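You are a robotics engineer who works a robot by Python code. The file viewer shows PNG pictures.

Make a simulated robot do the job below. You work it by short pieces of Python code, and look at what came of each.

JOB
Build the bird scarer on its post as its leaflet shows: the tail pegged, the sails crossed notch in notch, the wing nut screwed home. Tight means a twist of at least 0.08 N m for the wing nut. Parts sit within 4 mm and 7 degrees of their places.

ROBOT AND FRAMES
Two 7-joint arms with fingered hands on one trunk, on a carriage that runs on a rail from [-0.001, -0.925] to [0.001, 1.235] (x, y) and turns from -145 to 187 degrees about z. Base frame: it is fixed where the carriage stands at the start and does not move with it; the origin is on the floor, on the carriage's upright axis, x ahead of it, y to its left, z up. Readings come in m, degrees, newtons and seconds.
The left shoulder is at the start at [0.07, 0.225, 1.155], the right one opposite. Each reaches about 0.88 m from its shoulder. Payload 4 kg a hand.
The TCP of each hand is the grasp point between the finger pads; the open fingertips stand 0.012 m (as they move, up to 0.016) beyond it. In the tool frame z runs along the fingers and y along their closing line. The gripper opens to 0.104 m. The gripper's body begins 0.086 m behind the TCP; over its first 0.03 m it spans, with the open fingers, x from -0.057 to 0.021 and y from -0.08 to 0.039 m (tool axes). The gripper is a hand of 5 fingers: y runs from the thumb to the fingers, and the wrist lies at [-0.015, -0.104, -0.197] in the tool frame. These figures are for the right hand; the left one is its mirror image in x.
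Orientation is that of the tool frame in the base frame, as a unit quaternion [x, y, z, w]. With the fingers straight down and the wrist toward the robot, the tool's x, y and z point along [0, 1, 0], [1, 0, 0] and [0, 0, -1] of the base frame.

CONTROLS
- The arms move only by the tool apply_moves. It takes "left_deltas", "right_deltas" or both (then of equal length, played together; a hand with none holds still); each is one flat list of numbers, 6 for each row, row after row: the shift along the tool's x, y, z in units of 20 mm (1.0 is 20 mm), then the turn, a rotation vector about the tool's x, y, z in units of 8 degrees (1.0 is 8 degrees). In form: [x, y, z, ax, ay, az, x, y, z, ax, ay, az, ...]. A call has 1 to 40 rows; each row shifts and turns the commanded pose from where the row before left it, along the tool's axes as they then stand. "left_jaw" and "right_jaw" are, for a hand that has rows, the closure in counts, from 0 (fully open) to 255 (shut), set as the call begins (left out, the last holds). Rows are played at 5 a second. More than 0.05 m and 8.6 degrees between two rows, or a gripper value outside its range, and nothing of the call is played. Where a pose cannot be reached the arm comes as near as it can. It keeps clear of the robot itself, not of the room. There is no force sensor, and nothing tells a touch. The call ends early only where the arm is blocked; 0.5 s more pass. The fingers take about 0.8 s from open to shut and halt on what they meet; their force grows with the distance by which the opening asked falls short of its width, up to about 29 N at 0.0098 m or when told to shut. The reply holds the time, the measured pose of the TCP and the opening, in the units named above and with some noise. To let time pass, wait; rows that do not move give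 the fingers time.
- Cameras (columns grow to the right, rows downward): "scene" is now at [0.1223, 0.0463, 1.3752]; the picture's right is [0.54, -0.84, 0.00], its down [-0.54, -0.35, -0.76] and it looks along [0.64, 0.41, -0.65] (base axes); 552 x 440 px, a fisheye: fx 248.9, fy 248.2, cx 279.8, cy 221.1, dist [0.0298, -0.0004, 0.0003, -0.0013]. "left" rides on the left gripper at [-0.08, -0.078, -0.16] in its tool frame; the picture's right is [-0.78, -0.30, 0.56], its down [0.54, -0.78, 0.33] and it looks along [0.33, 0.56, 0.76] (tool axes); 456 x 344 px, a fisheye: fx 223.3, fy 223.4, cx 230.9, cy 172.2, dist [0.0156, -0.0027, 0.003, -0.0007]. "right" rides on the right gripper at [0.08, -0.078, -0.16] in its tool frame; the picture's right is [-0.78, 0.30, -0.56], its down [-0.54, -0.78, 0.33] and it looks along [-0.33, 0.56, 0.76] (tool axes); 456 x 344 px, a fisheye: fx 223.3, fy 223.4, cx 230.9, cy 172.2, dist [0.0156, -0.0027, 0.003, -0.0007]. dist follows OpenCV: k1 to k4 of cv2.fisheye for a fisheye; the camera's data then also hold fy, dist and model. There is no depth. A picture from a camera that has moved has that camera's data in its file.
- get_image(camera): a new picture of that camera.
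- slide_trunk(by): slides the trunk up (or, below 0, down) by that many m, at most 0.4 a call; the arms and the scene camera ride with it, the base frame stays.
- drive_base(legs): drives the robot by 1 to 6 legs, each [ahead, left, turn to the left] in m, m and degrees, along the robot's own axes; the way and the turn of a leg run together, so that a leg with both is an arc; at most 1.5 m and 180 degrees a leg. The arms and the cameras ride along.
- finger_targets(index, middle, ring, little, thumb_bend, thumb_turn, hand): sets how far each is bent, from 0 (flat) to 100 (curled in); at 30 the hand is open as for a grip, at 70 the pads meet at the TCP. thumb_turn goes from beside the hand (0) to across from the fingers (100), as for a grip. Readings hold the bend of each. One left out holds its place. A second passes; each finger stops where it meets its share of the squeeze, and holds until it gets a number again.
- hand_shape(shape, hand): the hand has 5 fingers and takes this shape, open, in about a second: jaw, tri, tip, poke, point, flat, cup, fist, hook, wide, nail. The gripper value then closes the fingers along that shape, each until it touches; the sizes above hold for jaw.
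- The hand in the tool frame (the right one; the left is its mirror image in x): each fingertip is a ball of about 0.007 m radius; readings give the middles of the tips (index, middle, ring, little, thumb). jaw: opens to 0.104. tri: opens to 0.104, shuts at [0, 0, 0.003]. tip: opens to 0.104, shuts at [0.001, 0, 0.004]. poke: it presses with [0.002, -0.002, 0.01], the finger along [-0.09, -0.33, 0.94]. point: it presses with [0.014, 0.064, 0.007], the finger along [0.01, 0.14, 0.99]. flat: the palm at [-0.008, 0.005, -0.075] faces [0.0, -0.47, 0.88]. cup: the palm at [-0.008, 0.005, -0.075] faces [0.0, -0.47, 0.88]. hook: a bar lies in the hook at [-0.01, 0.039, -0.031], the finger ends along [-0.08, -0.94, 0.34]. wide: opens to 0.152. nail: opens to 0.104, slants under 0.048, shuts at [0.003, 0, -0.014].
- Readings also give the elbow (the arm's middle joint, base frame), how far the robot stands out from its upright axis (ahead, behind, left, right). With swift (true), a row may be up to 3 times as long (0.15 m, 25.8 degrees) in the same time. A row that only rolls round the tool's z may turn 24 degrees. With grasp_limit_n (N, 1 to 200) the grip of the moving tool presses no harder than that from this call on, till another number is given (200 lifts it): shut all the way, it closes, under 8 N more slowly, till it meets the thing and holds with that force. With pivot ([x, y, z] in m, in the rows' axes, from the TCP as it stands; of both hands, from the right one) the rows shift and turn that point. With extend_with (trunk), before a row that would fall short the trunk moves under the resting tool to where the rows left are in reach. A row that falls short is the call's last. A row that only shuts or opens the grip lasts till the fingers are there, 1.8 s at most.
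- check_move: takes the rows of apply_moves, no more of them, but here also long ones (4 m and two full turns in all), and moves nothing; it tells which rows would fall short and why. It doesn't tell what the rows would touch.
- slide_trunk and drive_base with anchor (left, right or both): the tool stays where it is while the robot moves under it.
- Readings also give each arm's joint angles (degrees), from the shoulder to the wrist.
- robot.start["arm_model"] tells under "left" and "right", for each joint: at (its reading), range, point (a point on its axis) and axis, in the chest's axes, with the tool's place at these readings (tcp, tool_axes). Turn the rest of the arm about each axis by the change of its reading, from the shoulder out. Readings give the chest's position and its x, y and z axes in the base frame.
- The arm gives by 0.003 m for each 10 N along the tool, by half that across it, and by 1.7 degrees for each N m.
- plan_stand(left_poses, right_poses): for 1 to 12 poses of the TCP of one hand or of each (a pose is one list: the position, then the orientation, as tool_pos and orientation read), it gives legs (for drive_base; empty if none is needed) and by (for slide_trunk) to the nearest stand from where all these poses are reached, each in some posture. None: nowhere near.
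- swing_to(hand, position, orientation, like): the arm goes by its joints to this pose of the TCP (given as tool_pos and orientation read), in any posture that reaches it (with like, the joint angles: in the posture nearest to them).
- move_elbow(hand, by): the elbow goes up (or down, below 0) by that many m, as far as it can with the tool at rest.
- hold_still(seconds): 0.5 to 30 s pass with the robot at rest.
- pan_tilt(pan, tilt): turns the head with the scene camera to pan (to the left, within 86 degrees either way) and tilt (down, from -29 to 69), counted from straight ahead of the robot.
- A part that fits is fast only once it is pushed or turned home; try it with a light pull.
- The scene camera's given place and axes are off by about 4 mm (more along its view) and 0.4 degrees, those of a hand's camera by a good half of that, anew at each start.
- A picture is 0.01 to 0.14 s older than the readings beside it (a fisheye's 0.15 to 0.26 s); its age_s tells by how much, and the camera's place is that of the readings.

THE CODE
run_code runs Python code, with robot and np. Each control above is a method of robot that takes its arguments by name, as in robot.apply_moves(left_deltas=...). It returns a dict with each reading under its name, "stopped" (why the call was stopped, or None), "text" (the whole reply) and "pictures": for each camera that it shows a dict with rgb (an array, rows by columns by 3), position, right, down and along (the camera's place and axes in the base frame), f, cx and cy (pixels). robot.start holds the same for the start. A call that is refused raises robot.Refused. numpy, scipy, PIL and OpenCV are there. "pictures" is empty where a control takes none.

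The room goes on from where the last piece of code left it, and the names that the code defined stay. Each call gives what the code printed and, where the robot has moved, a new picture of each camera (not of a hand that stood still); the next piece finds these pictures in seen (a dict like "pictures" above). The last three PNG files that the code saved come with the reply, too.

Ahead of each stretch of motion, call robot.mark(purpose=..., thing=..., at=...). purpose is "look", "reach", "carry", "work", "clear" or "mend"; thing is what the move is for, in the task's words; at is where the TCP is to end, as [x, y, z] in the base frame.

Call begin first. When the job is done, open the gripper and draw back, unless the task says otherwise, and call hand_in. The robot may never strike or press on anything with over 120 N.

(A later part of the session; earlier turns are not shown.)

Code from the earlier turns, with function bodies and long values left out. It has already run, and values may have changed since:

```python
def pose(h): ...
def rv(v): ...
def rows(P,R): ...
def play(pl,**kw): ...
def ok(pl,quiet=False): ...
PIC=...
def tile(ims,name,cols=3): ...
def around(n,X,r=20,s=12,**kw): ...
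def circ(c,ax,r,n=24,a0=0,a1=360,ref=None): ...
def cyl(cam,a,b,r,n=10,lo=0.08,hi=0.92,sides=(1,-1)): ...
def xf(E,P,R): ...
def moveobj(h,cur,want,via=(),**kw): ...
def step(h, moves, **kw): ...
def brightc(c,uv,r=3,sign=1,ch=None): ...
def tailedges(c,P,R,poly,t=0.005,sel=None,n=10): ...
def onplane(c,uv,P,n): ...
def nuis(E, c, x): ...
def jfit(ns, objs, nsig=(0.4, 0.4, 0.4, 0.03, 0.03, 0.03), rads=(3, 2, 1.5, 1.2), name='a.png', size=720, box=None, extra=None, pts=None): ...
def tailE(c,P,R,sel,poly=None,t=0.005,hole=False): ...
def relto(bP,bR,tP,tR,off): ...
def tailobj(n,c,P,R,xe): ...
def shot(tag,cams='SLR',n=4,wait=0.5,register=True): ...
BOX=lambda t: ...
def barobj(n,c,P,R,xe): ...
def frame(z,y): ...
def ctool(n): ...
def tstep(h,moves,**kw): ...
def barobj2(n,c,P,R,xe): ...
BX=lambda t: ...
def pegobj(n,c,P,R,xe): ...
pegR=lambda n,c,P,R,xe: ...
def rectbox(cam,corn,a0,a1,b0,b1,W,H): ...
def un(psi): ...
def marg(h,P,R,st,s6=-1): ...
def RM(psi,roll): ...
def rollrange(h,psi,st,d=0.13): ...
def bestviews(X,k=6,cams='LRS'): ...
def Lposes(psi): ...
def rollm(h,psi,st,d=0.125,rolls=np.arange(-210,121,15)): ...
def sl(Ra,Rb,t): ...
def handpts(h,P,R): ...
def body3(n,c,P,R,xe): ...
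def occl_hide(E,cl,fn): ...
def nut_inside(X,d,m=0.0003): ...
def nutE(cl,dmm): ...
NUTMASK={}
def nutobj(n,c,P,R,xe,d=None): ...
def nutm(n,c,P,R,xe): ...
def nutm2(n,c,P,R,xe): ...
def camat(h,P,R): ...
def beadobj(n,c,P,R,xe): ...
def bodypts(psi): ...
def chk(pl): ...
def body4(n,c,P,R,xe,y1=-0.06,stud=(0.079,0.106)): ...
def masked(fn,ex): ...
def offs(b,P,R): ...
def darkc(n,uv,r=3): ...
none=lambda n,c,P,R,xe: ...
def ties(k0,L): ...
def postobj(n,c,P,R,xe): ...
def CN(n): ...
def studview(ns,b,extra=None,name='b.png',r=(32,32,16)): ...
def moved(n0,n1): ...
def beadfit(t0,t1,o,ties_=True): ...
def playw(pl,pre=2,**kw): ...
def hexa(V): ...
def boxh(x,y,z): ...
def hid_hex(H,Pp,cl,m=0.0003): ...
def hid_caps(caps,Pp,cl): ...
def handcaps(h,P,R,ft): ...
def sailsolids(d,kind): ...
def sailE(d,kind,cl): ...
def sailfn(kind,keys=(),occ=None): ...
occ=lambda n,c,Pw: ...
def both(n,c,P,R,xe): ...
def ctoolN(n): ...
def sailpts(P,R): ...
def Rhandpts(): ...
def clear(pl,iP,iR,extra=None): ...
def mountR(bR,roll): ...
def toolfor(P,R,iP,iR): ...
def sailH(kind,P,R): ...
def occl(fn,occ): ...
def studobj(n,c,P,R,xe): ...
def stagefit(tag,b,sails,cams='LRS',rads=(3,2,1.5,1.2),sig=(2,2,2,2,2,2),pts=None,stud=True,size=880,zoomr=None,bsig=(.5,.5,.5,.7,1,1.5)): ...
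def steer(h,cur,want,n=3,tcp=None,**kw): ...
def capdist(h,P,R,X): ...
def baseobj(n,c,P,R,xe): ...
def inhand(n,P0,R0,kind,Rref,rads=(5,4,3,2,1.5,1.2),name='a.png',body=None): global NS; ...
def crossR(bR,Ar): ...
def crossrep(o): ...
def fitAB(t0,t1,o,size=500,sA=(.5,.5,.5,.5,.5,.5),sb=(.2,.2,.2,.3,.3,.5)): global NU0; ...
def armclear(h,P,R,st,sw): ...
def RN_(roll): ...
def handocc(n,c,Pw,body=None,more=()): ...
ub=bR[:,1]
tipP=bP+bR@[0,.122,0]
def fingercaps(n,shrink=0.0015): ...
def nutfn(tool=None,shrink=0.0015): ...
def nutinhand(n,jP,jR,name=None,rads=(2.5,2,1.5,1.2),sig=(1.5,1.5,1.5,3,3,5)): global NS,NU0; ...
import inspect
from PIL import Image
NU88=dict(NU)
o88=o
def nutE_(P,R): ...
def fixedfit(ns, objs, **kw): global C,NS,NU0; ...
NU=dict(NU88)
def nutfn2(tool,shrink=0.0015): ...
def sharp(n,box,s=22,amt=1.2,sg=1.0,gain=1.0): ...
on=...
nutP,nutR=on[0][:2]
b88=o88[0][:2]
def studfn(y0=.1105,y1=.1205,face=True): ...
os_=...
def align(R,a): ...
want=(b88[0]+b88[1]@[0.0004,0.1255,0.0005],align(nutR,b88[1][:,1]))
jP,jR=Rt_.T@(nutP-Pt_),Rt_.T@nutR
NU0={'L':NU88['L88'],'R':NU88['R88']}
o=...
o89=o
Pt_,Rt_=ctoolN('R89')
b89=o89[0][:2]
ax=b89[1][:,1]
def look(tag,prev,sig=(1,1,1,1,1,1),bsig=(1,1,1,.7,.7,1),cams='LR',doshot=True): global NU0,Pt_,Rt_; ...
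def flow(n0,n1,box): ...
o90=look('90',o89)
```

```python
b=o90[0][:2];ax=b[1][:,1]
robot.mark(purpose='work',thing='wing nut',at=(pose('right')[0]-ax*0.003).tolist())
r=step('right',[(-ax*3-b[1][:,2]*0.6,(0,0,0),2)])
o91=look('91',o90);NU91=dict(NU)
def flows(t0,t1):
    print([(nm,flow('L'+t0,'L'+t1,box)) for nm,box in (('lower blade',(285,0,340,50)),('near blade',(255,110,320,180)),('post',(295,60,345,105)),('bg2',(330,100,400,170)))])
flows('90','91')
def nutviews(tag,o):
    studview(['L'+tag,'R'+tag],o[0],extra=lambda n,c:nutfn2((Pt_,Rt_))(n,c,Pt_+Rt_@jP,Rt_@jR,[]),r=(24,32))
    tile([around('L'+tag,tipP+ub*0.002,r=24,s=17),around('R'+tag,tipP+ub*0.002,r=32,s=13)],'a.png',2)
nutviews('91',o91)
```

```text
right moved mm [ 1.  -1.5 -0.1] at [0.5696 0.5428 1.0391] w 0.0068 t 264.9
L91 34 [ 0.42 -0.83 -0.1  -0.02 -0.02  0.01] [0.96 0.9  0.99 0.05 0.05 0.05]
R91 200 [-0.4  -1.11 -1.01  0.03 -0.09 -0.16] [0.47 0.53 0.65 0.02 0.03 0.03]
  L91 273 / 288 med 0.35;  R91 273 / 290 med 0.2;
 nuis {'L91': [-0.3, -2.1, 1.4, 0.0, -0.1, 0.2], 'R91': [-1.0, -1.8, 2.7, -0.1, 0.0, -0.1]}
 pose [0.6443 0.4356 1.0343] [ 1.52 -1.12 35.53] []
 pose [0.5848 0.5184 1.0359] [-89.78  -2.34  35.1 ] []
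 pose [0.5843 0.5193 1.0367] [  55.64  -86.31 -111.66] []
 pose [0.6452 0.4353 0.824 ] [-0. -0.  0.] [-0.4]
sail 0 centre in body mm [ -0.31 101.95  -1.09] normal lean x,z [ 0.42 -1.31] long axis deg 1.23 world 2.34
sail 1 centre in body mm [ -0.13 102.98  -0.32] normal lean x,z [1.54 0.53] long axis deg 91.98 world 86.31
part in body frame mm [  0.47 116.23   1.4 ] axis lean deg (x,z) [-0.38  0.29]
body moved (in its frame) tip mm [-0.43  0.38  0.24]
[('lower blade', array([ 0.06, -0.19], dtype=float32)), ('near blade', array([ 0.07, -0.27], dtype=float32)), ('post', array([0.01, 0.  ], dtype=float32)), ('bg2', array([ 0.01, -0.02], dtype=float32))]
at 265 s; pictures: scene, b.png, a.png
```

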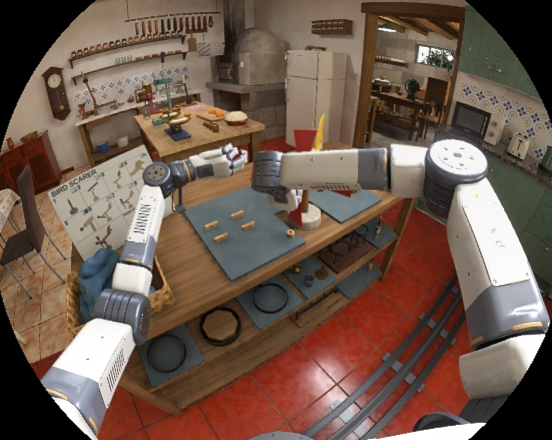

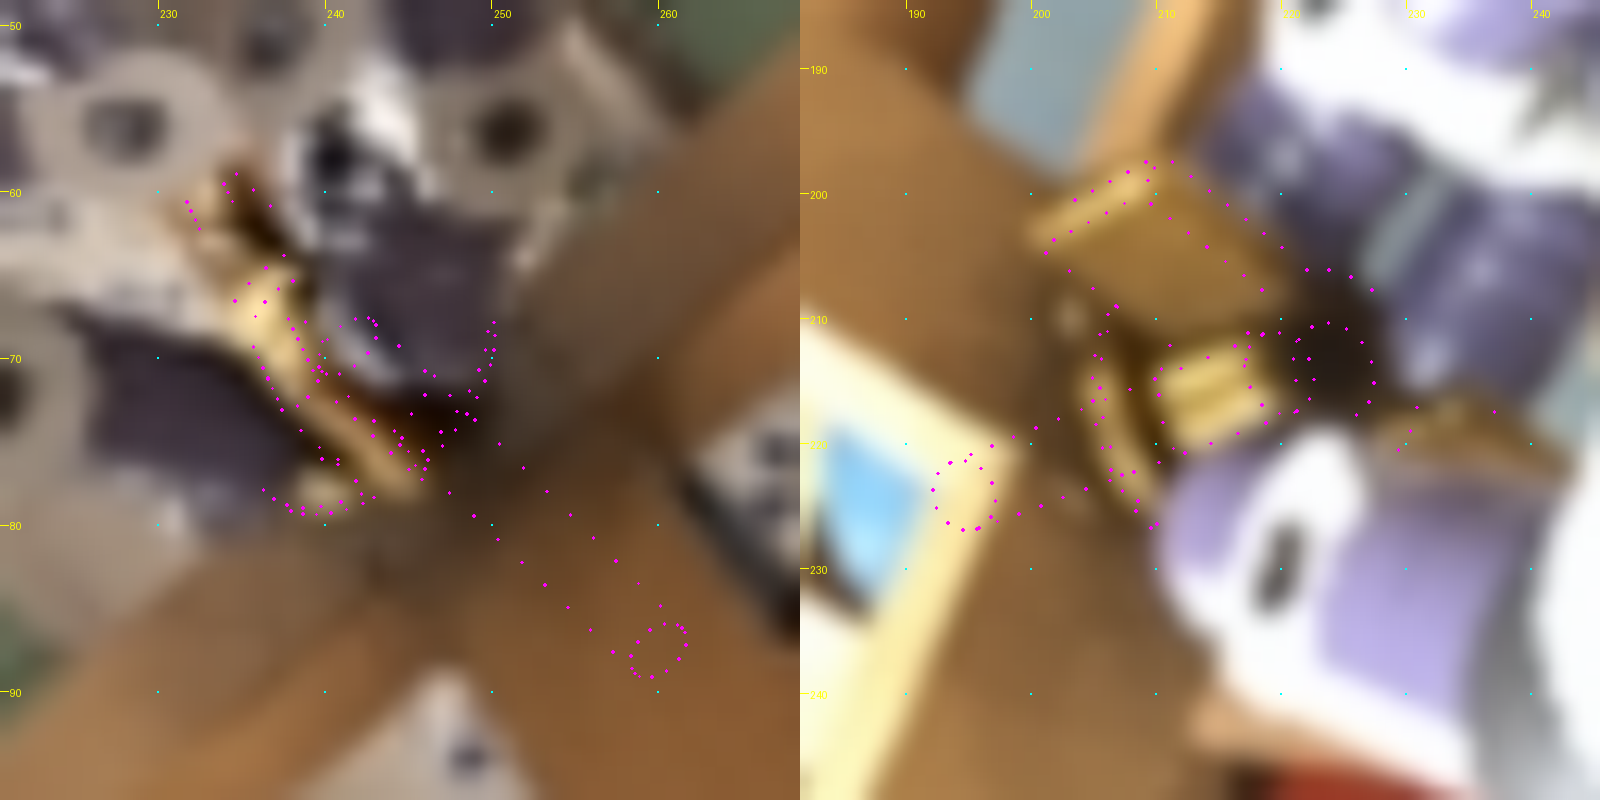

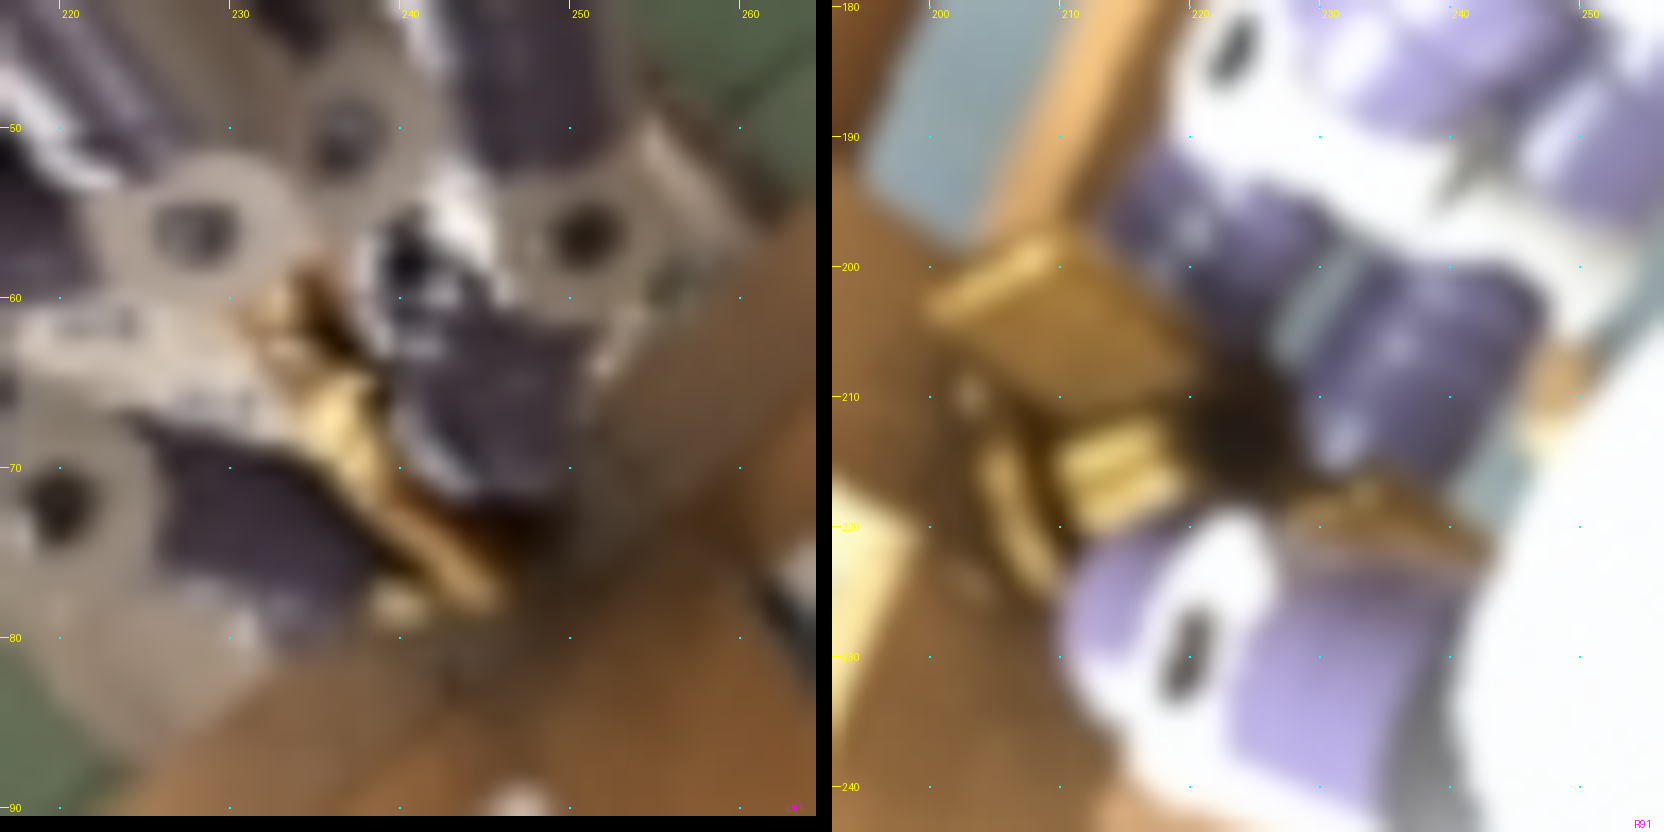

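```python
ax=b89[1][:,1]
robot.mark(purpose='work',thing='wing nut',at=(pose('right')[0]-ax*0.003).tolist())
r=step('right',[(-ax*3-b89[1][:,2]*0.6,(0,0,0),2)])
def relB(o):
    P=Pt_+Rt_@jP;print('nut origin from sail B centre mm (body axes)',np.round(o[0][1].T@(P-o[2][0])*1000,2))
o92=look('92',o89);NU92=dict(NU);relB(o92)
flows('91','92');nutviews('92',o92)
```

```text
right moved mm [ 0.4 -1.8 -1.6] at [0.57   0.5412 1.0374] w 0.0069 t 266.0
L92 48 [-0.16 -1.43 -0.66 -0.02 -0.03  0.02] [0.97 0.88 0.97 0.04 0.05 0.04]
R92 194 [ 1.04 -1.63 -1.29  0.06 -0.06 -0.14] [0.53 0.41 0.62 0.02 0.03 0.03]
  L92 273 / 287 med 0.29;  R92 271 / 289 med 0.22;
 nuis {'L92': [-1.0, -2.9, 0.9, 0.1, 0.0, 0.1], 'R92': [-0.1, -1.0, 0.4, -0.1, -0.0, -0.1]}
 pose [0.6446 0.4357 1.0342] [ 1.25 -1.06 35.69] []
 pose [0.5849 0.5185 1.0356] [-90.18  -2.24  34.94] []
 pose [0.5841 0.5195 1.036 ] [  61.22  -86.71 -117.35] []
 pose [0.6454 0.4354 0.824 ] [-0.  0. -0.] [-0.3]
sail 0 centre in body mm [ -0.14 102.11  -0.82] normal lean x,z [ 0.75 -1.45] long axis deg 1.2 world 2.24
sail 1 centre in body mm [ -0.2  103.38  -0.44] normal lean x,z [1.81 0.3 ] long axis deg 91.87 world 86.71
part in body frame mm [  0.51 116.13   1.37] axis lean deg (x,z) [-0.26  0.59]
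body moved (in its frame) tip mm [-0.08  0.48 -0.24]
nut origin from sail B centre mm (body axes) [ 0.71 12.75  1.8 ]
[('lower blade', array([0.45, 0.43], dtype=float32)), ('near blade', array([ 1.06, -0.78], dtype=float32)), ('post', array([0.23, 0.04], dtype=float32)), ('bg2', array([ 0.11, -0.06], dtype=float32))]
at 267 s; pictures: scene, b.png, a.png
```

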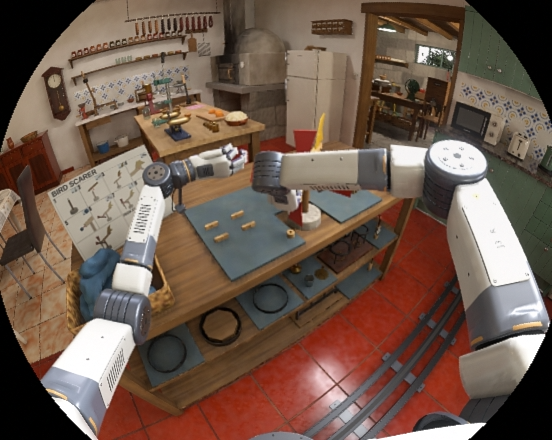

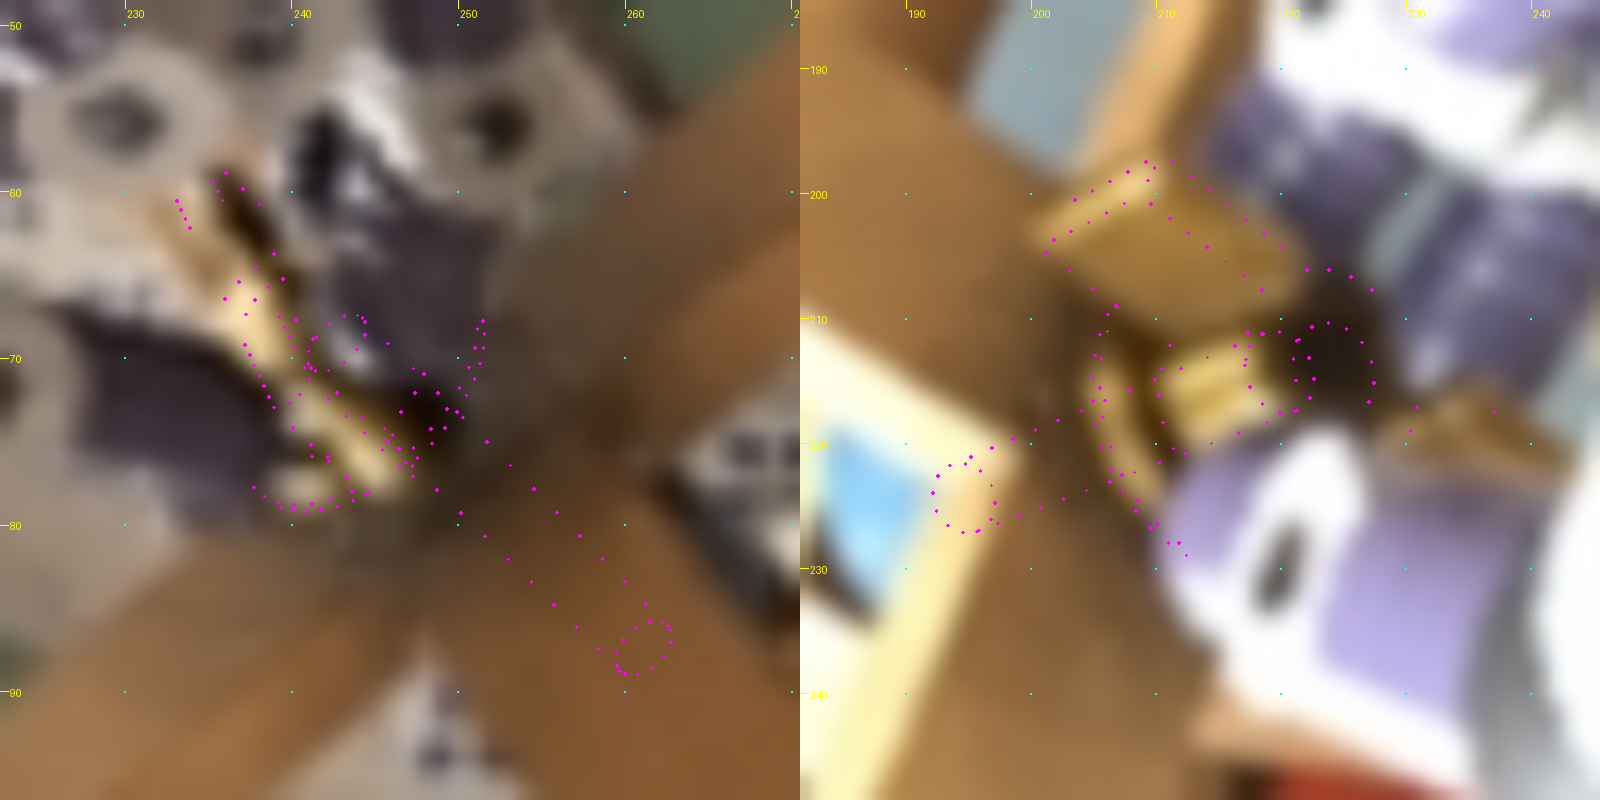

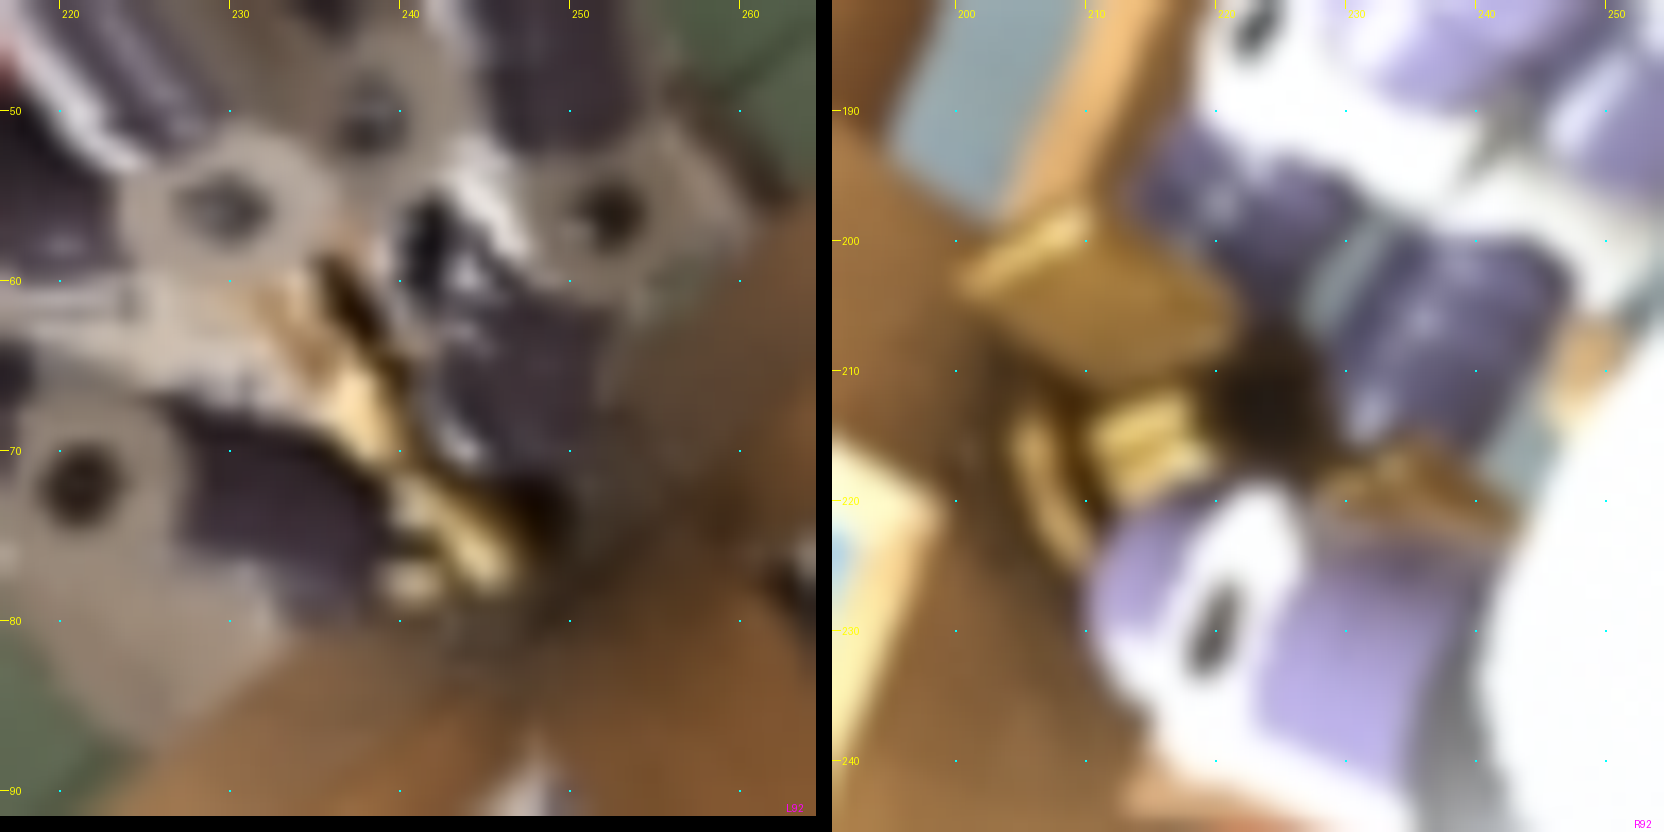

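```python
AX=-(b89[1][:,1]+o92[0][1][:,1]);AX/=np.linalg.norm(AX)
def screwrows(deg,adv=0,corr=(0,0,0),n=None,piv=None,start=None,per=8.3):
    P,R=start or pose('right');piv=jP if piv is None else piv
    n=n or int(np.ceil(abs(deg)/per));N0=P+R@piv;Ps,Rs=[P],[R]
    for i in range(1,n+1):
        t=i/n;Q=rv(AX*deg*t);Rs.append(Q@R);Ps.append(N0+(AX*adv+np.array(corr,float))*1e-3*t-Rs[-1]@piv)
    return {'right':(Ps,Rs)}
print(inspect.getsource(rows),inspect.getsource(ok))
pl=screwrows(64,0.3,(0,0,-0.3));print(rows(*[np.array(v) for v in pl['right']]).round(3)[:2])
pl={'right':tuple(np.array(v) for v in pl['right'])}
ok({'right':tuple(np.array(v) for v in screwrows(195,1)['right'])})
```

```text
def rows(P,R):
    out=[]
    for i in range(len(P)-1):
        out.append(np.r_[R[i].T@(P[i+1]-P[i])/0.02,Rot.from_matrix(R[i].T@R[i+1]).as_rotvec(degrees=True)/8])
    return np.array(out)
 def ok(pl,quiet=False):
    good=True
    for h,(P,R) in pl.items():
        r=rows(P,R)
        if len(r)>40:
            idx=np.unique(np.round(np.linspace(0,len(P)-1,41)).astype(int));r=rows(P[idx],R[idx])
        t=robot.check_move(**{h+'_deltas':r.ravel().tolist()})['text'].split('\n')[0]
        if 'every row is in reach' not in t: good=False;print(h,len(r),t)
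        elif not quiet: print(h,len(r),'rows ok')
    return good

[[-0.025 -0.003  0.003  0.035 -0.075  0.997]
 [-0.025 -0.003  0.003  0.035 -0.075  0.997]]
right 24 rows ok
at 267 s; pictures: scene
```

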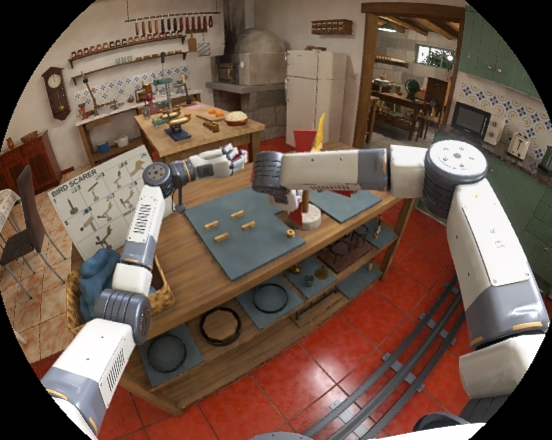

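```python
def screw(deg,adv=0,corr=(0,0,0),**kw):
    k2={k:kw.pop(k) for k in ('n','piv','per') if k in kw}
    pl={'right':tuple(np.array(v) for v in screwrows(deg,adv,corr,**k2)['right'])}
    robot.mark(purpose='work',thing='wing nut',at=pl['right'][0][-1].tolist())
    return play(pl,**kw)
r=screw(64,0.3,(0,0,-0.3))
NU=dict(NU92);NU['R92']=np.zeros(6)
o93=look('93',o89,sig=(1.5,1.5,1.5,1.5,1.5,1.5),bsig=(1,1,1,.7,.7,1.5));NU93=dict(NU);relB(o93)
flows('92','93')
Image.open('a.png').save('c.png');nutviews('93',o93)
```

```text
right at [0.5724 0.5419 1.039 ] err mm [-0.2 -0.6 -0.3] deg [ 0.3  0.4 -0.1] w 0.0068 q [ 87.  40. -95. 101.  14. -49. -27.]
L93 52 [ 0.24 -1.16 -0.39 -0.02 -0.02  0.06] [0.94 0.86 0.99 0.04 0.05 0.03]
R93 631 [ 0.4  -4.2   0.74 -0.03 -0.09 -0.08] [0.24 0.38 0.25 0.03 0.02 0.03]
  L93 269 / 281 med 0.22;  R93 251 / 267 med 0.2;
 nuis {'L93': [-2.6, -4.3, 0.6, 0.0, -0.1, 0.5], 'R93': [2.0, 0.6, -1.0, 0.0, -0.0, -0.2]}
 pose [0.6449 0.4355 1.0339] [ 1.43 -1.42 34.69] []
 pose [0.5855 0.5188 1.0359] [-90.84  -2.17  33.26] []
 pose [0.5851 0.52   1.035 ] [  65.96  -86.49 -122.47] []
 pose [0.6451 0.4353 0.824 ] [ 0.04 -0.04 -0.  ] [-0.2]
sail 0 centre in body mm [ -1.38 102.4   -0.5 ] normal lean x,z [ 1.44 -2.3 ] long axis deg 0.78 world 2.17
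sail 1 centre in body mm [ -1.03 103.6   -1.4 ] normal lean x,z [ 1.2  -0.03] long axis deg 91.81 world 86.49
part in body frame mm [ -1.33 116.79   0.86] axis lean deg (x,z) [-1.3  0.2]
body moved (in its frame) tip mm [ 2.14  0.05 -0.25]
nut origin from sail B centre mm (body axes) [-0.31 13.19  2.27]
[('lower blade', array([0.27, 1.17], dtype=float32)), ('near blade', array([0.46, 0.49], dtype=float32)), ('post', array([ 0.09, -0.  ], dtype=float32)), ('bg2', array([0.02, 0.01], dtype=float32))]
at 269 s; pictures: scene, right, c.png, b.png, a.png
```

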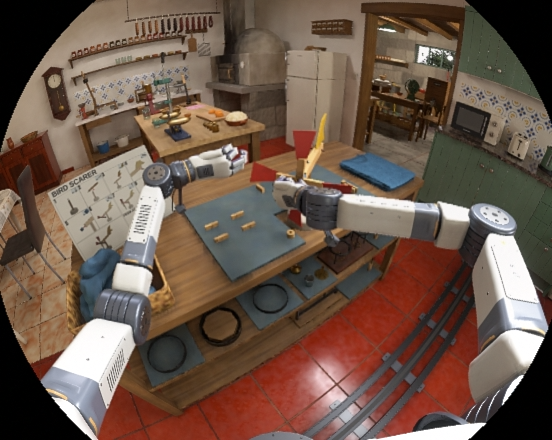

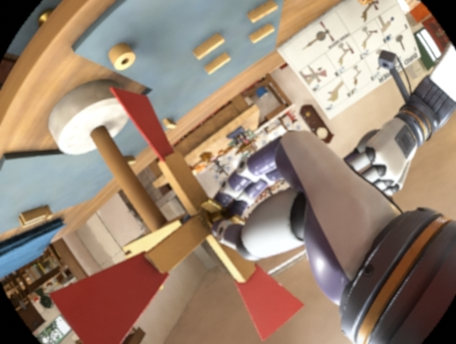

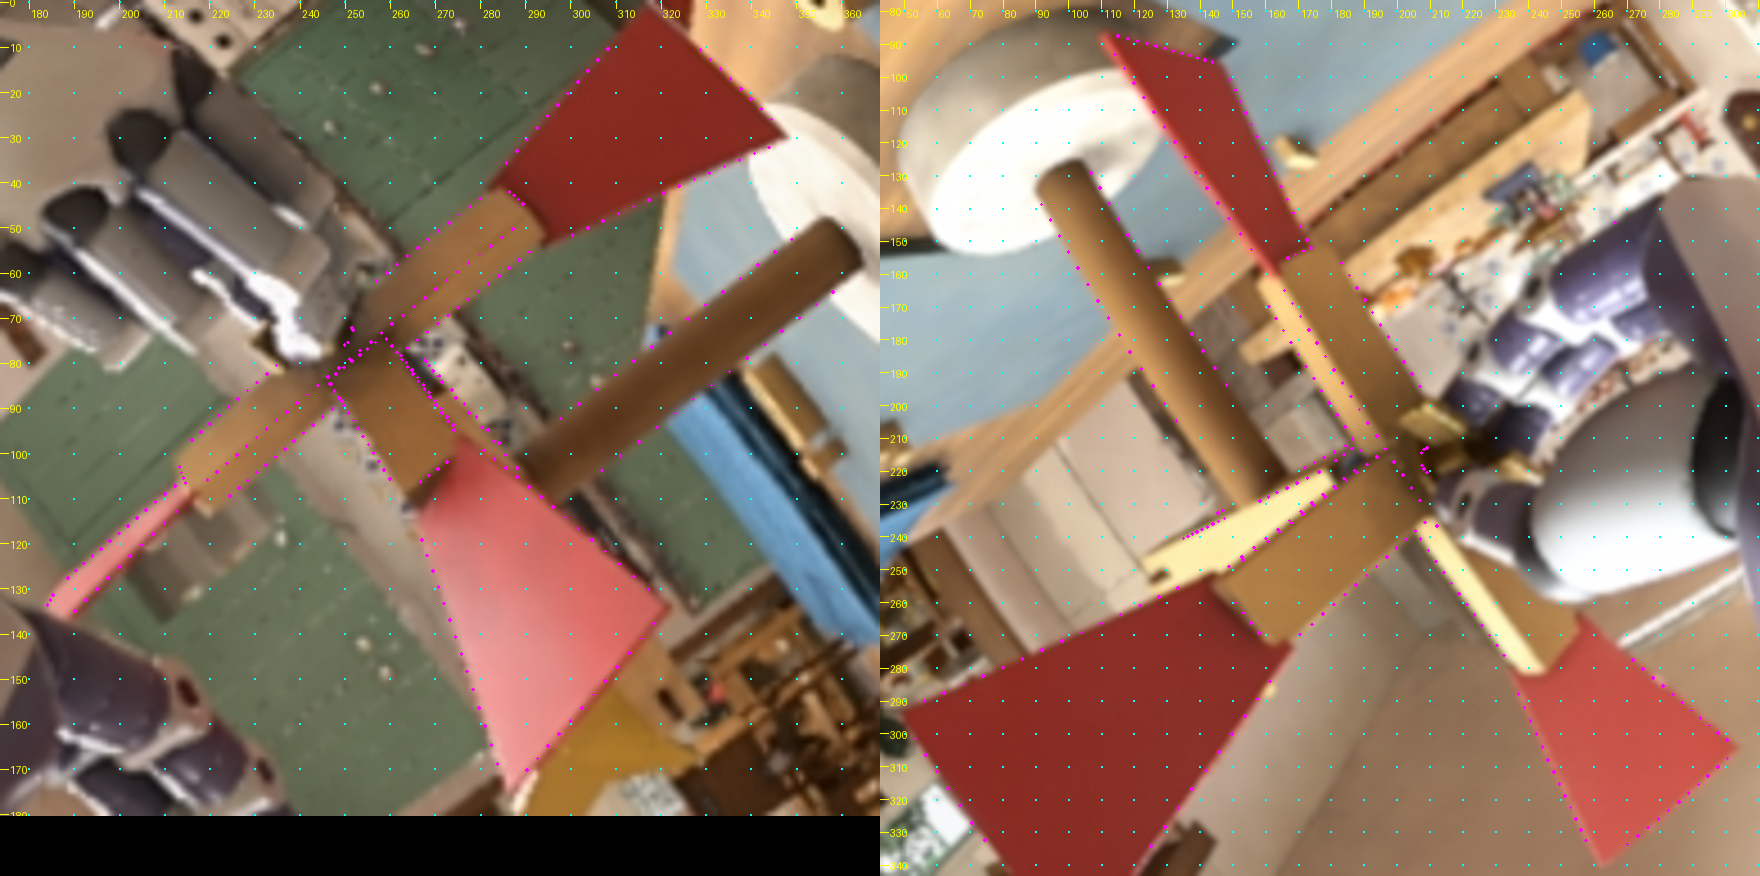

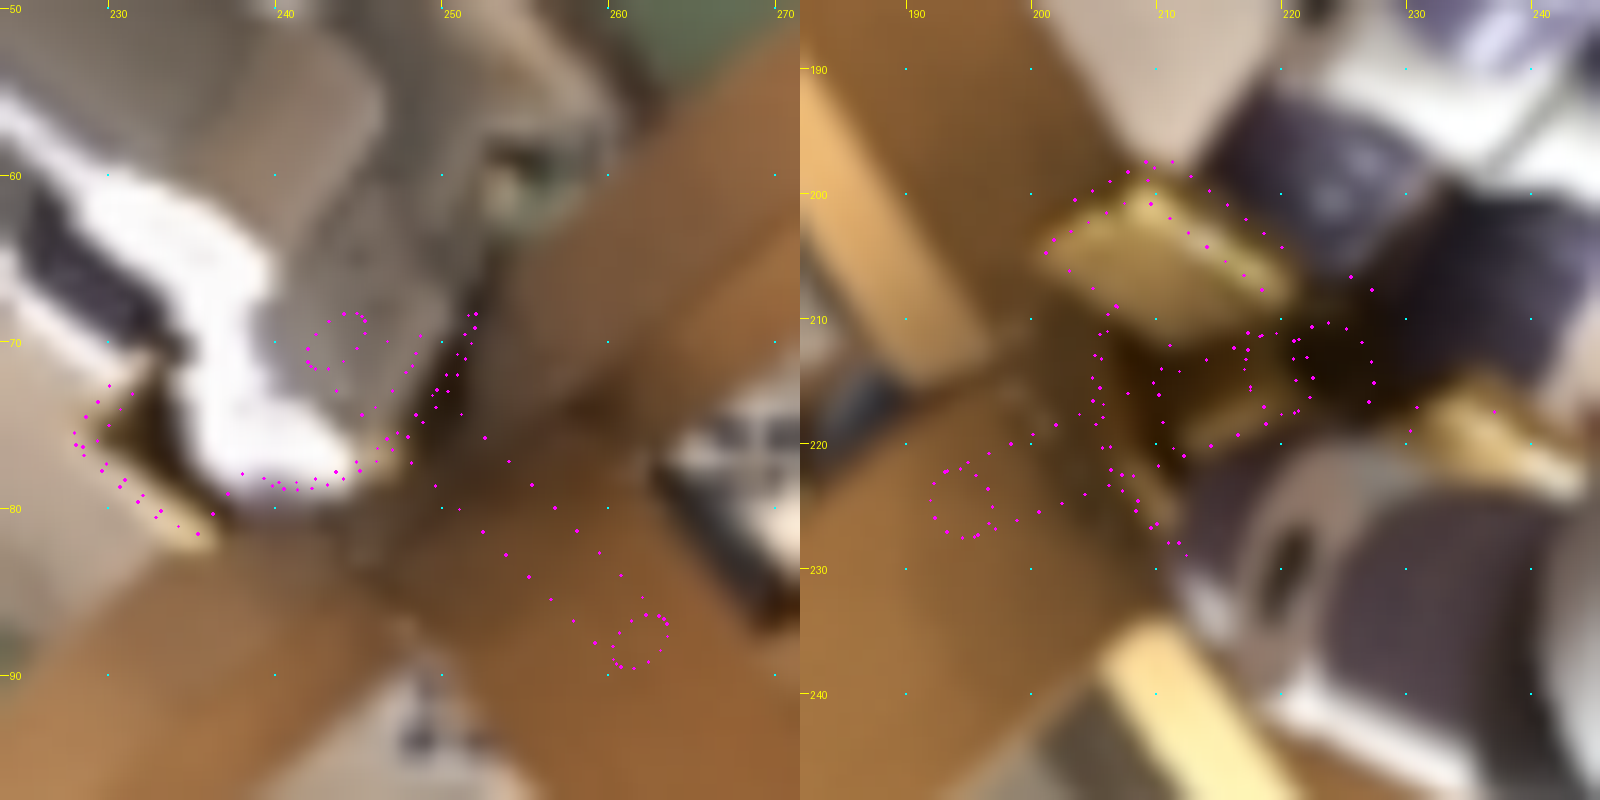

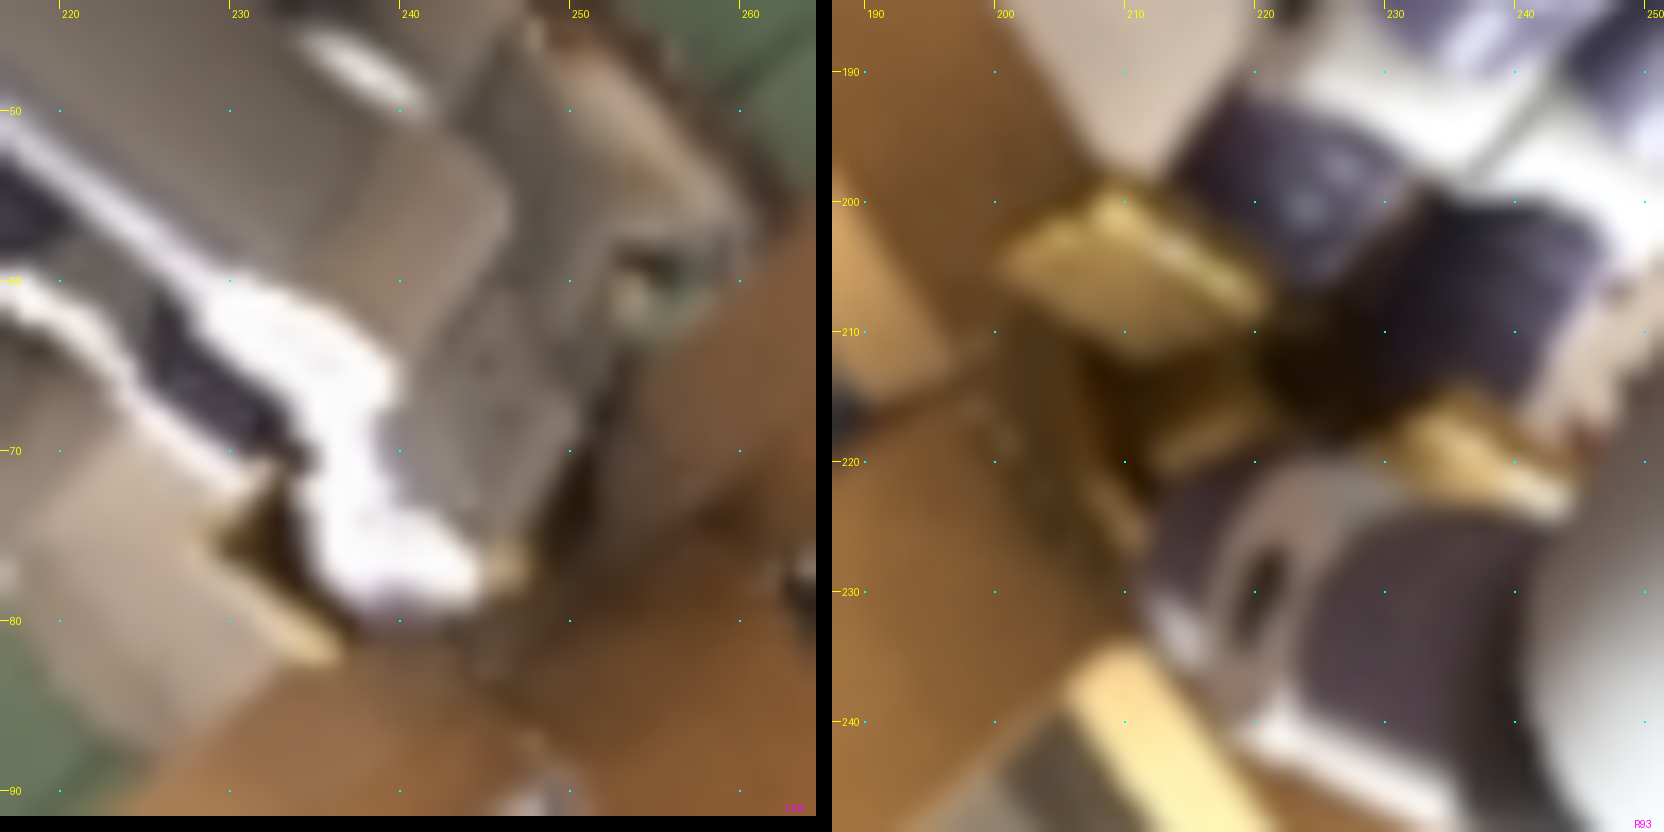

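```python
r=screw(64,0.5,(0,0,-0.2))
NU=dict(NU93);NU['R93']=np.zeros(6)
o94=look('94',o89,sig=(1.5,1.5,1.5,1.5,1.5,1.5),bsig=(1,1,1,.7,.7,1.5),cams='LRS');NU94=dict(NU);relB(o94)
flows('93','94')
Image.open('a.png').save('c.png');nutviews('94',o94)
```

```text
right at [0.5747 0.5414 1.0431] err mm [2.2 0.7 0.5] deg [-0.1  0.1  0.3] w 0.0069 q [ 49.  32. -62.  94. -63. -46.  48.]
L94 41 [-0.05  0.14  0.11  0.01 -0.03 -0.02] [0.98 0.59 0.98 0.04 0.05 0.04]
R94 99 [-0.31  0.77 -0.07  0.04 -0.01 -0.06] [0.95 0.84 0.83 0.03 0.03 0.04]
S94 903 [-1.52  0.84  0.2   0.1   0.01 -0.08] [0.44 0.2  0.36 0.01 0.02 0.01]
  L94 295 / 311 med 0.24;  R94 221 / 251 med 0.19;  S94 243 / 252 med 0.17;
 nuis {'L94': [0.6, -2.8, 2.5, -0.1, -0.3, 0.0], 'R94': [-0.9, -2.4, 0.9, 0.0, 0.1, 0.0], 'S94': [1.4, 1.0, -0.4, 0.0, -0.0, 0.0]}
 pose [0.6447 0.4353 1.0334] [ 1.9  -1.89 33.91] []
 pose [0.5869 0.5194 1.0363] [-89.32  -2.06  33.15] []
 pose [0.5868 0.5197 1.0362] [  52.54  -86.14 -108.41] []
 pose [0.645  0.4355 0.824 ] [ 0.   -0.01 -0.  ] [-0.2]
sail 0 centre in body mm [ -0.98 102.06  -0.42] normal lean x,z [ 0.76 -1.24] long axis deg 0.19 world 2.06
sail 1 centre in body mm [ -0.83 102.4   -0.61] normal lean x,z [-0.21  0.46] long axis deg 91.16 world 86.14
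part in body frame mm [ -1.37 114.48   0.59] axis lean deg (x,z) [-2.23 -0.7 ]
body moved (in its frame) tip mm [3.47 0.02 0.29]
nut origin from sail B centre mm (body axes) [-0.53 12.09  1.2 ]
[('lower blade', array([-0.33,  0.47], dtype=float32)), ('near blade', array([-0.98,  1.71], dtype=float32)), ('post', array([0.  , 0.19], dtype=float32)), ('bg2', array([-0.05, -0.01], dtype=float32))]
at 272 s; pictures: scene, right, c.png, b.png, a.png
```

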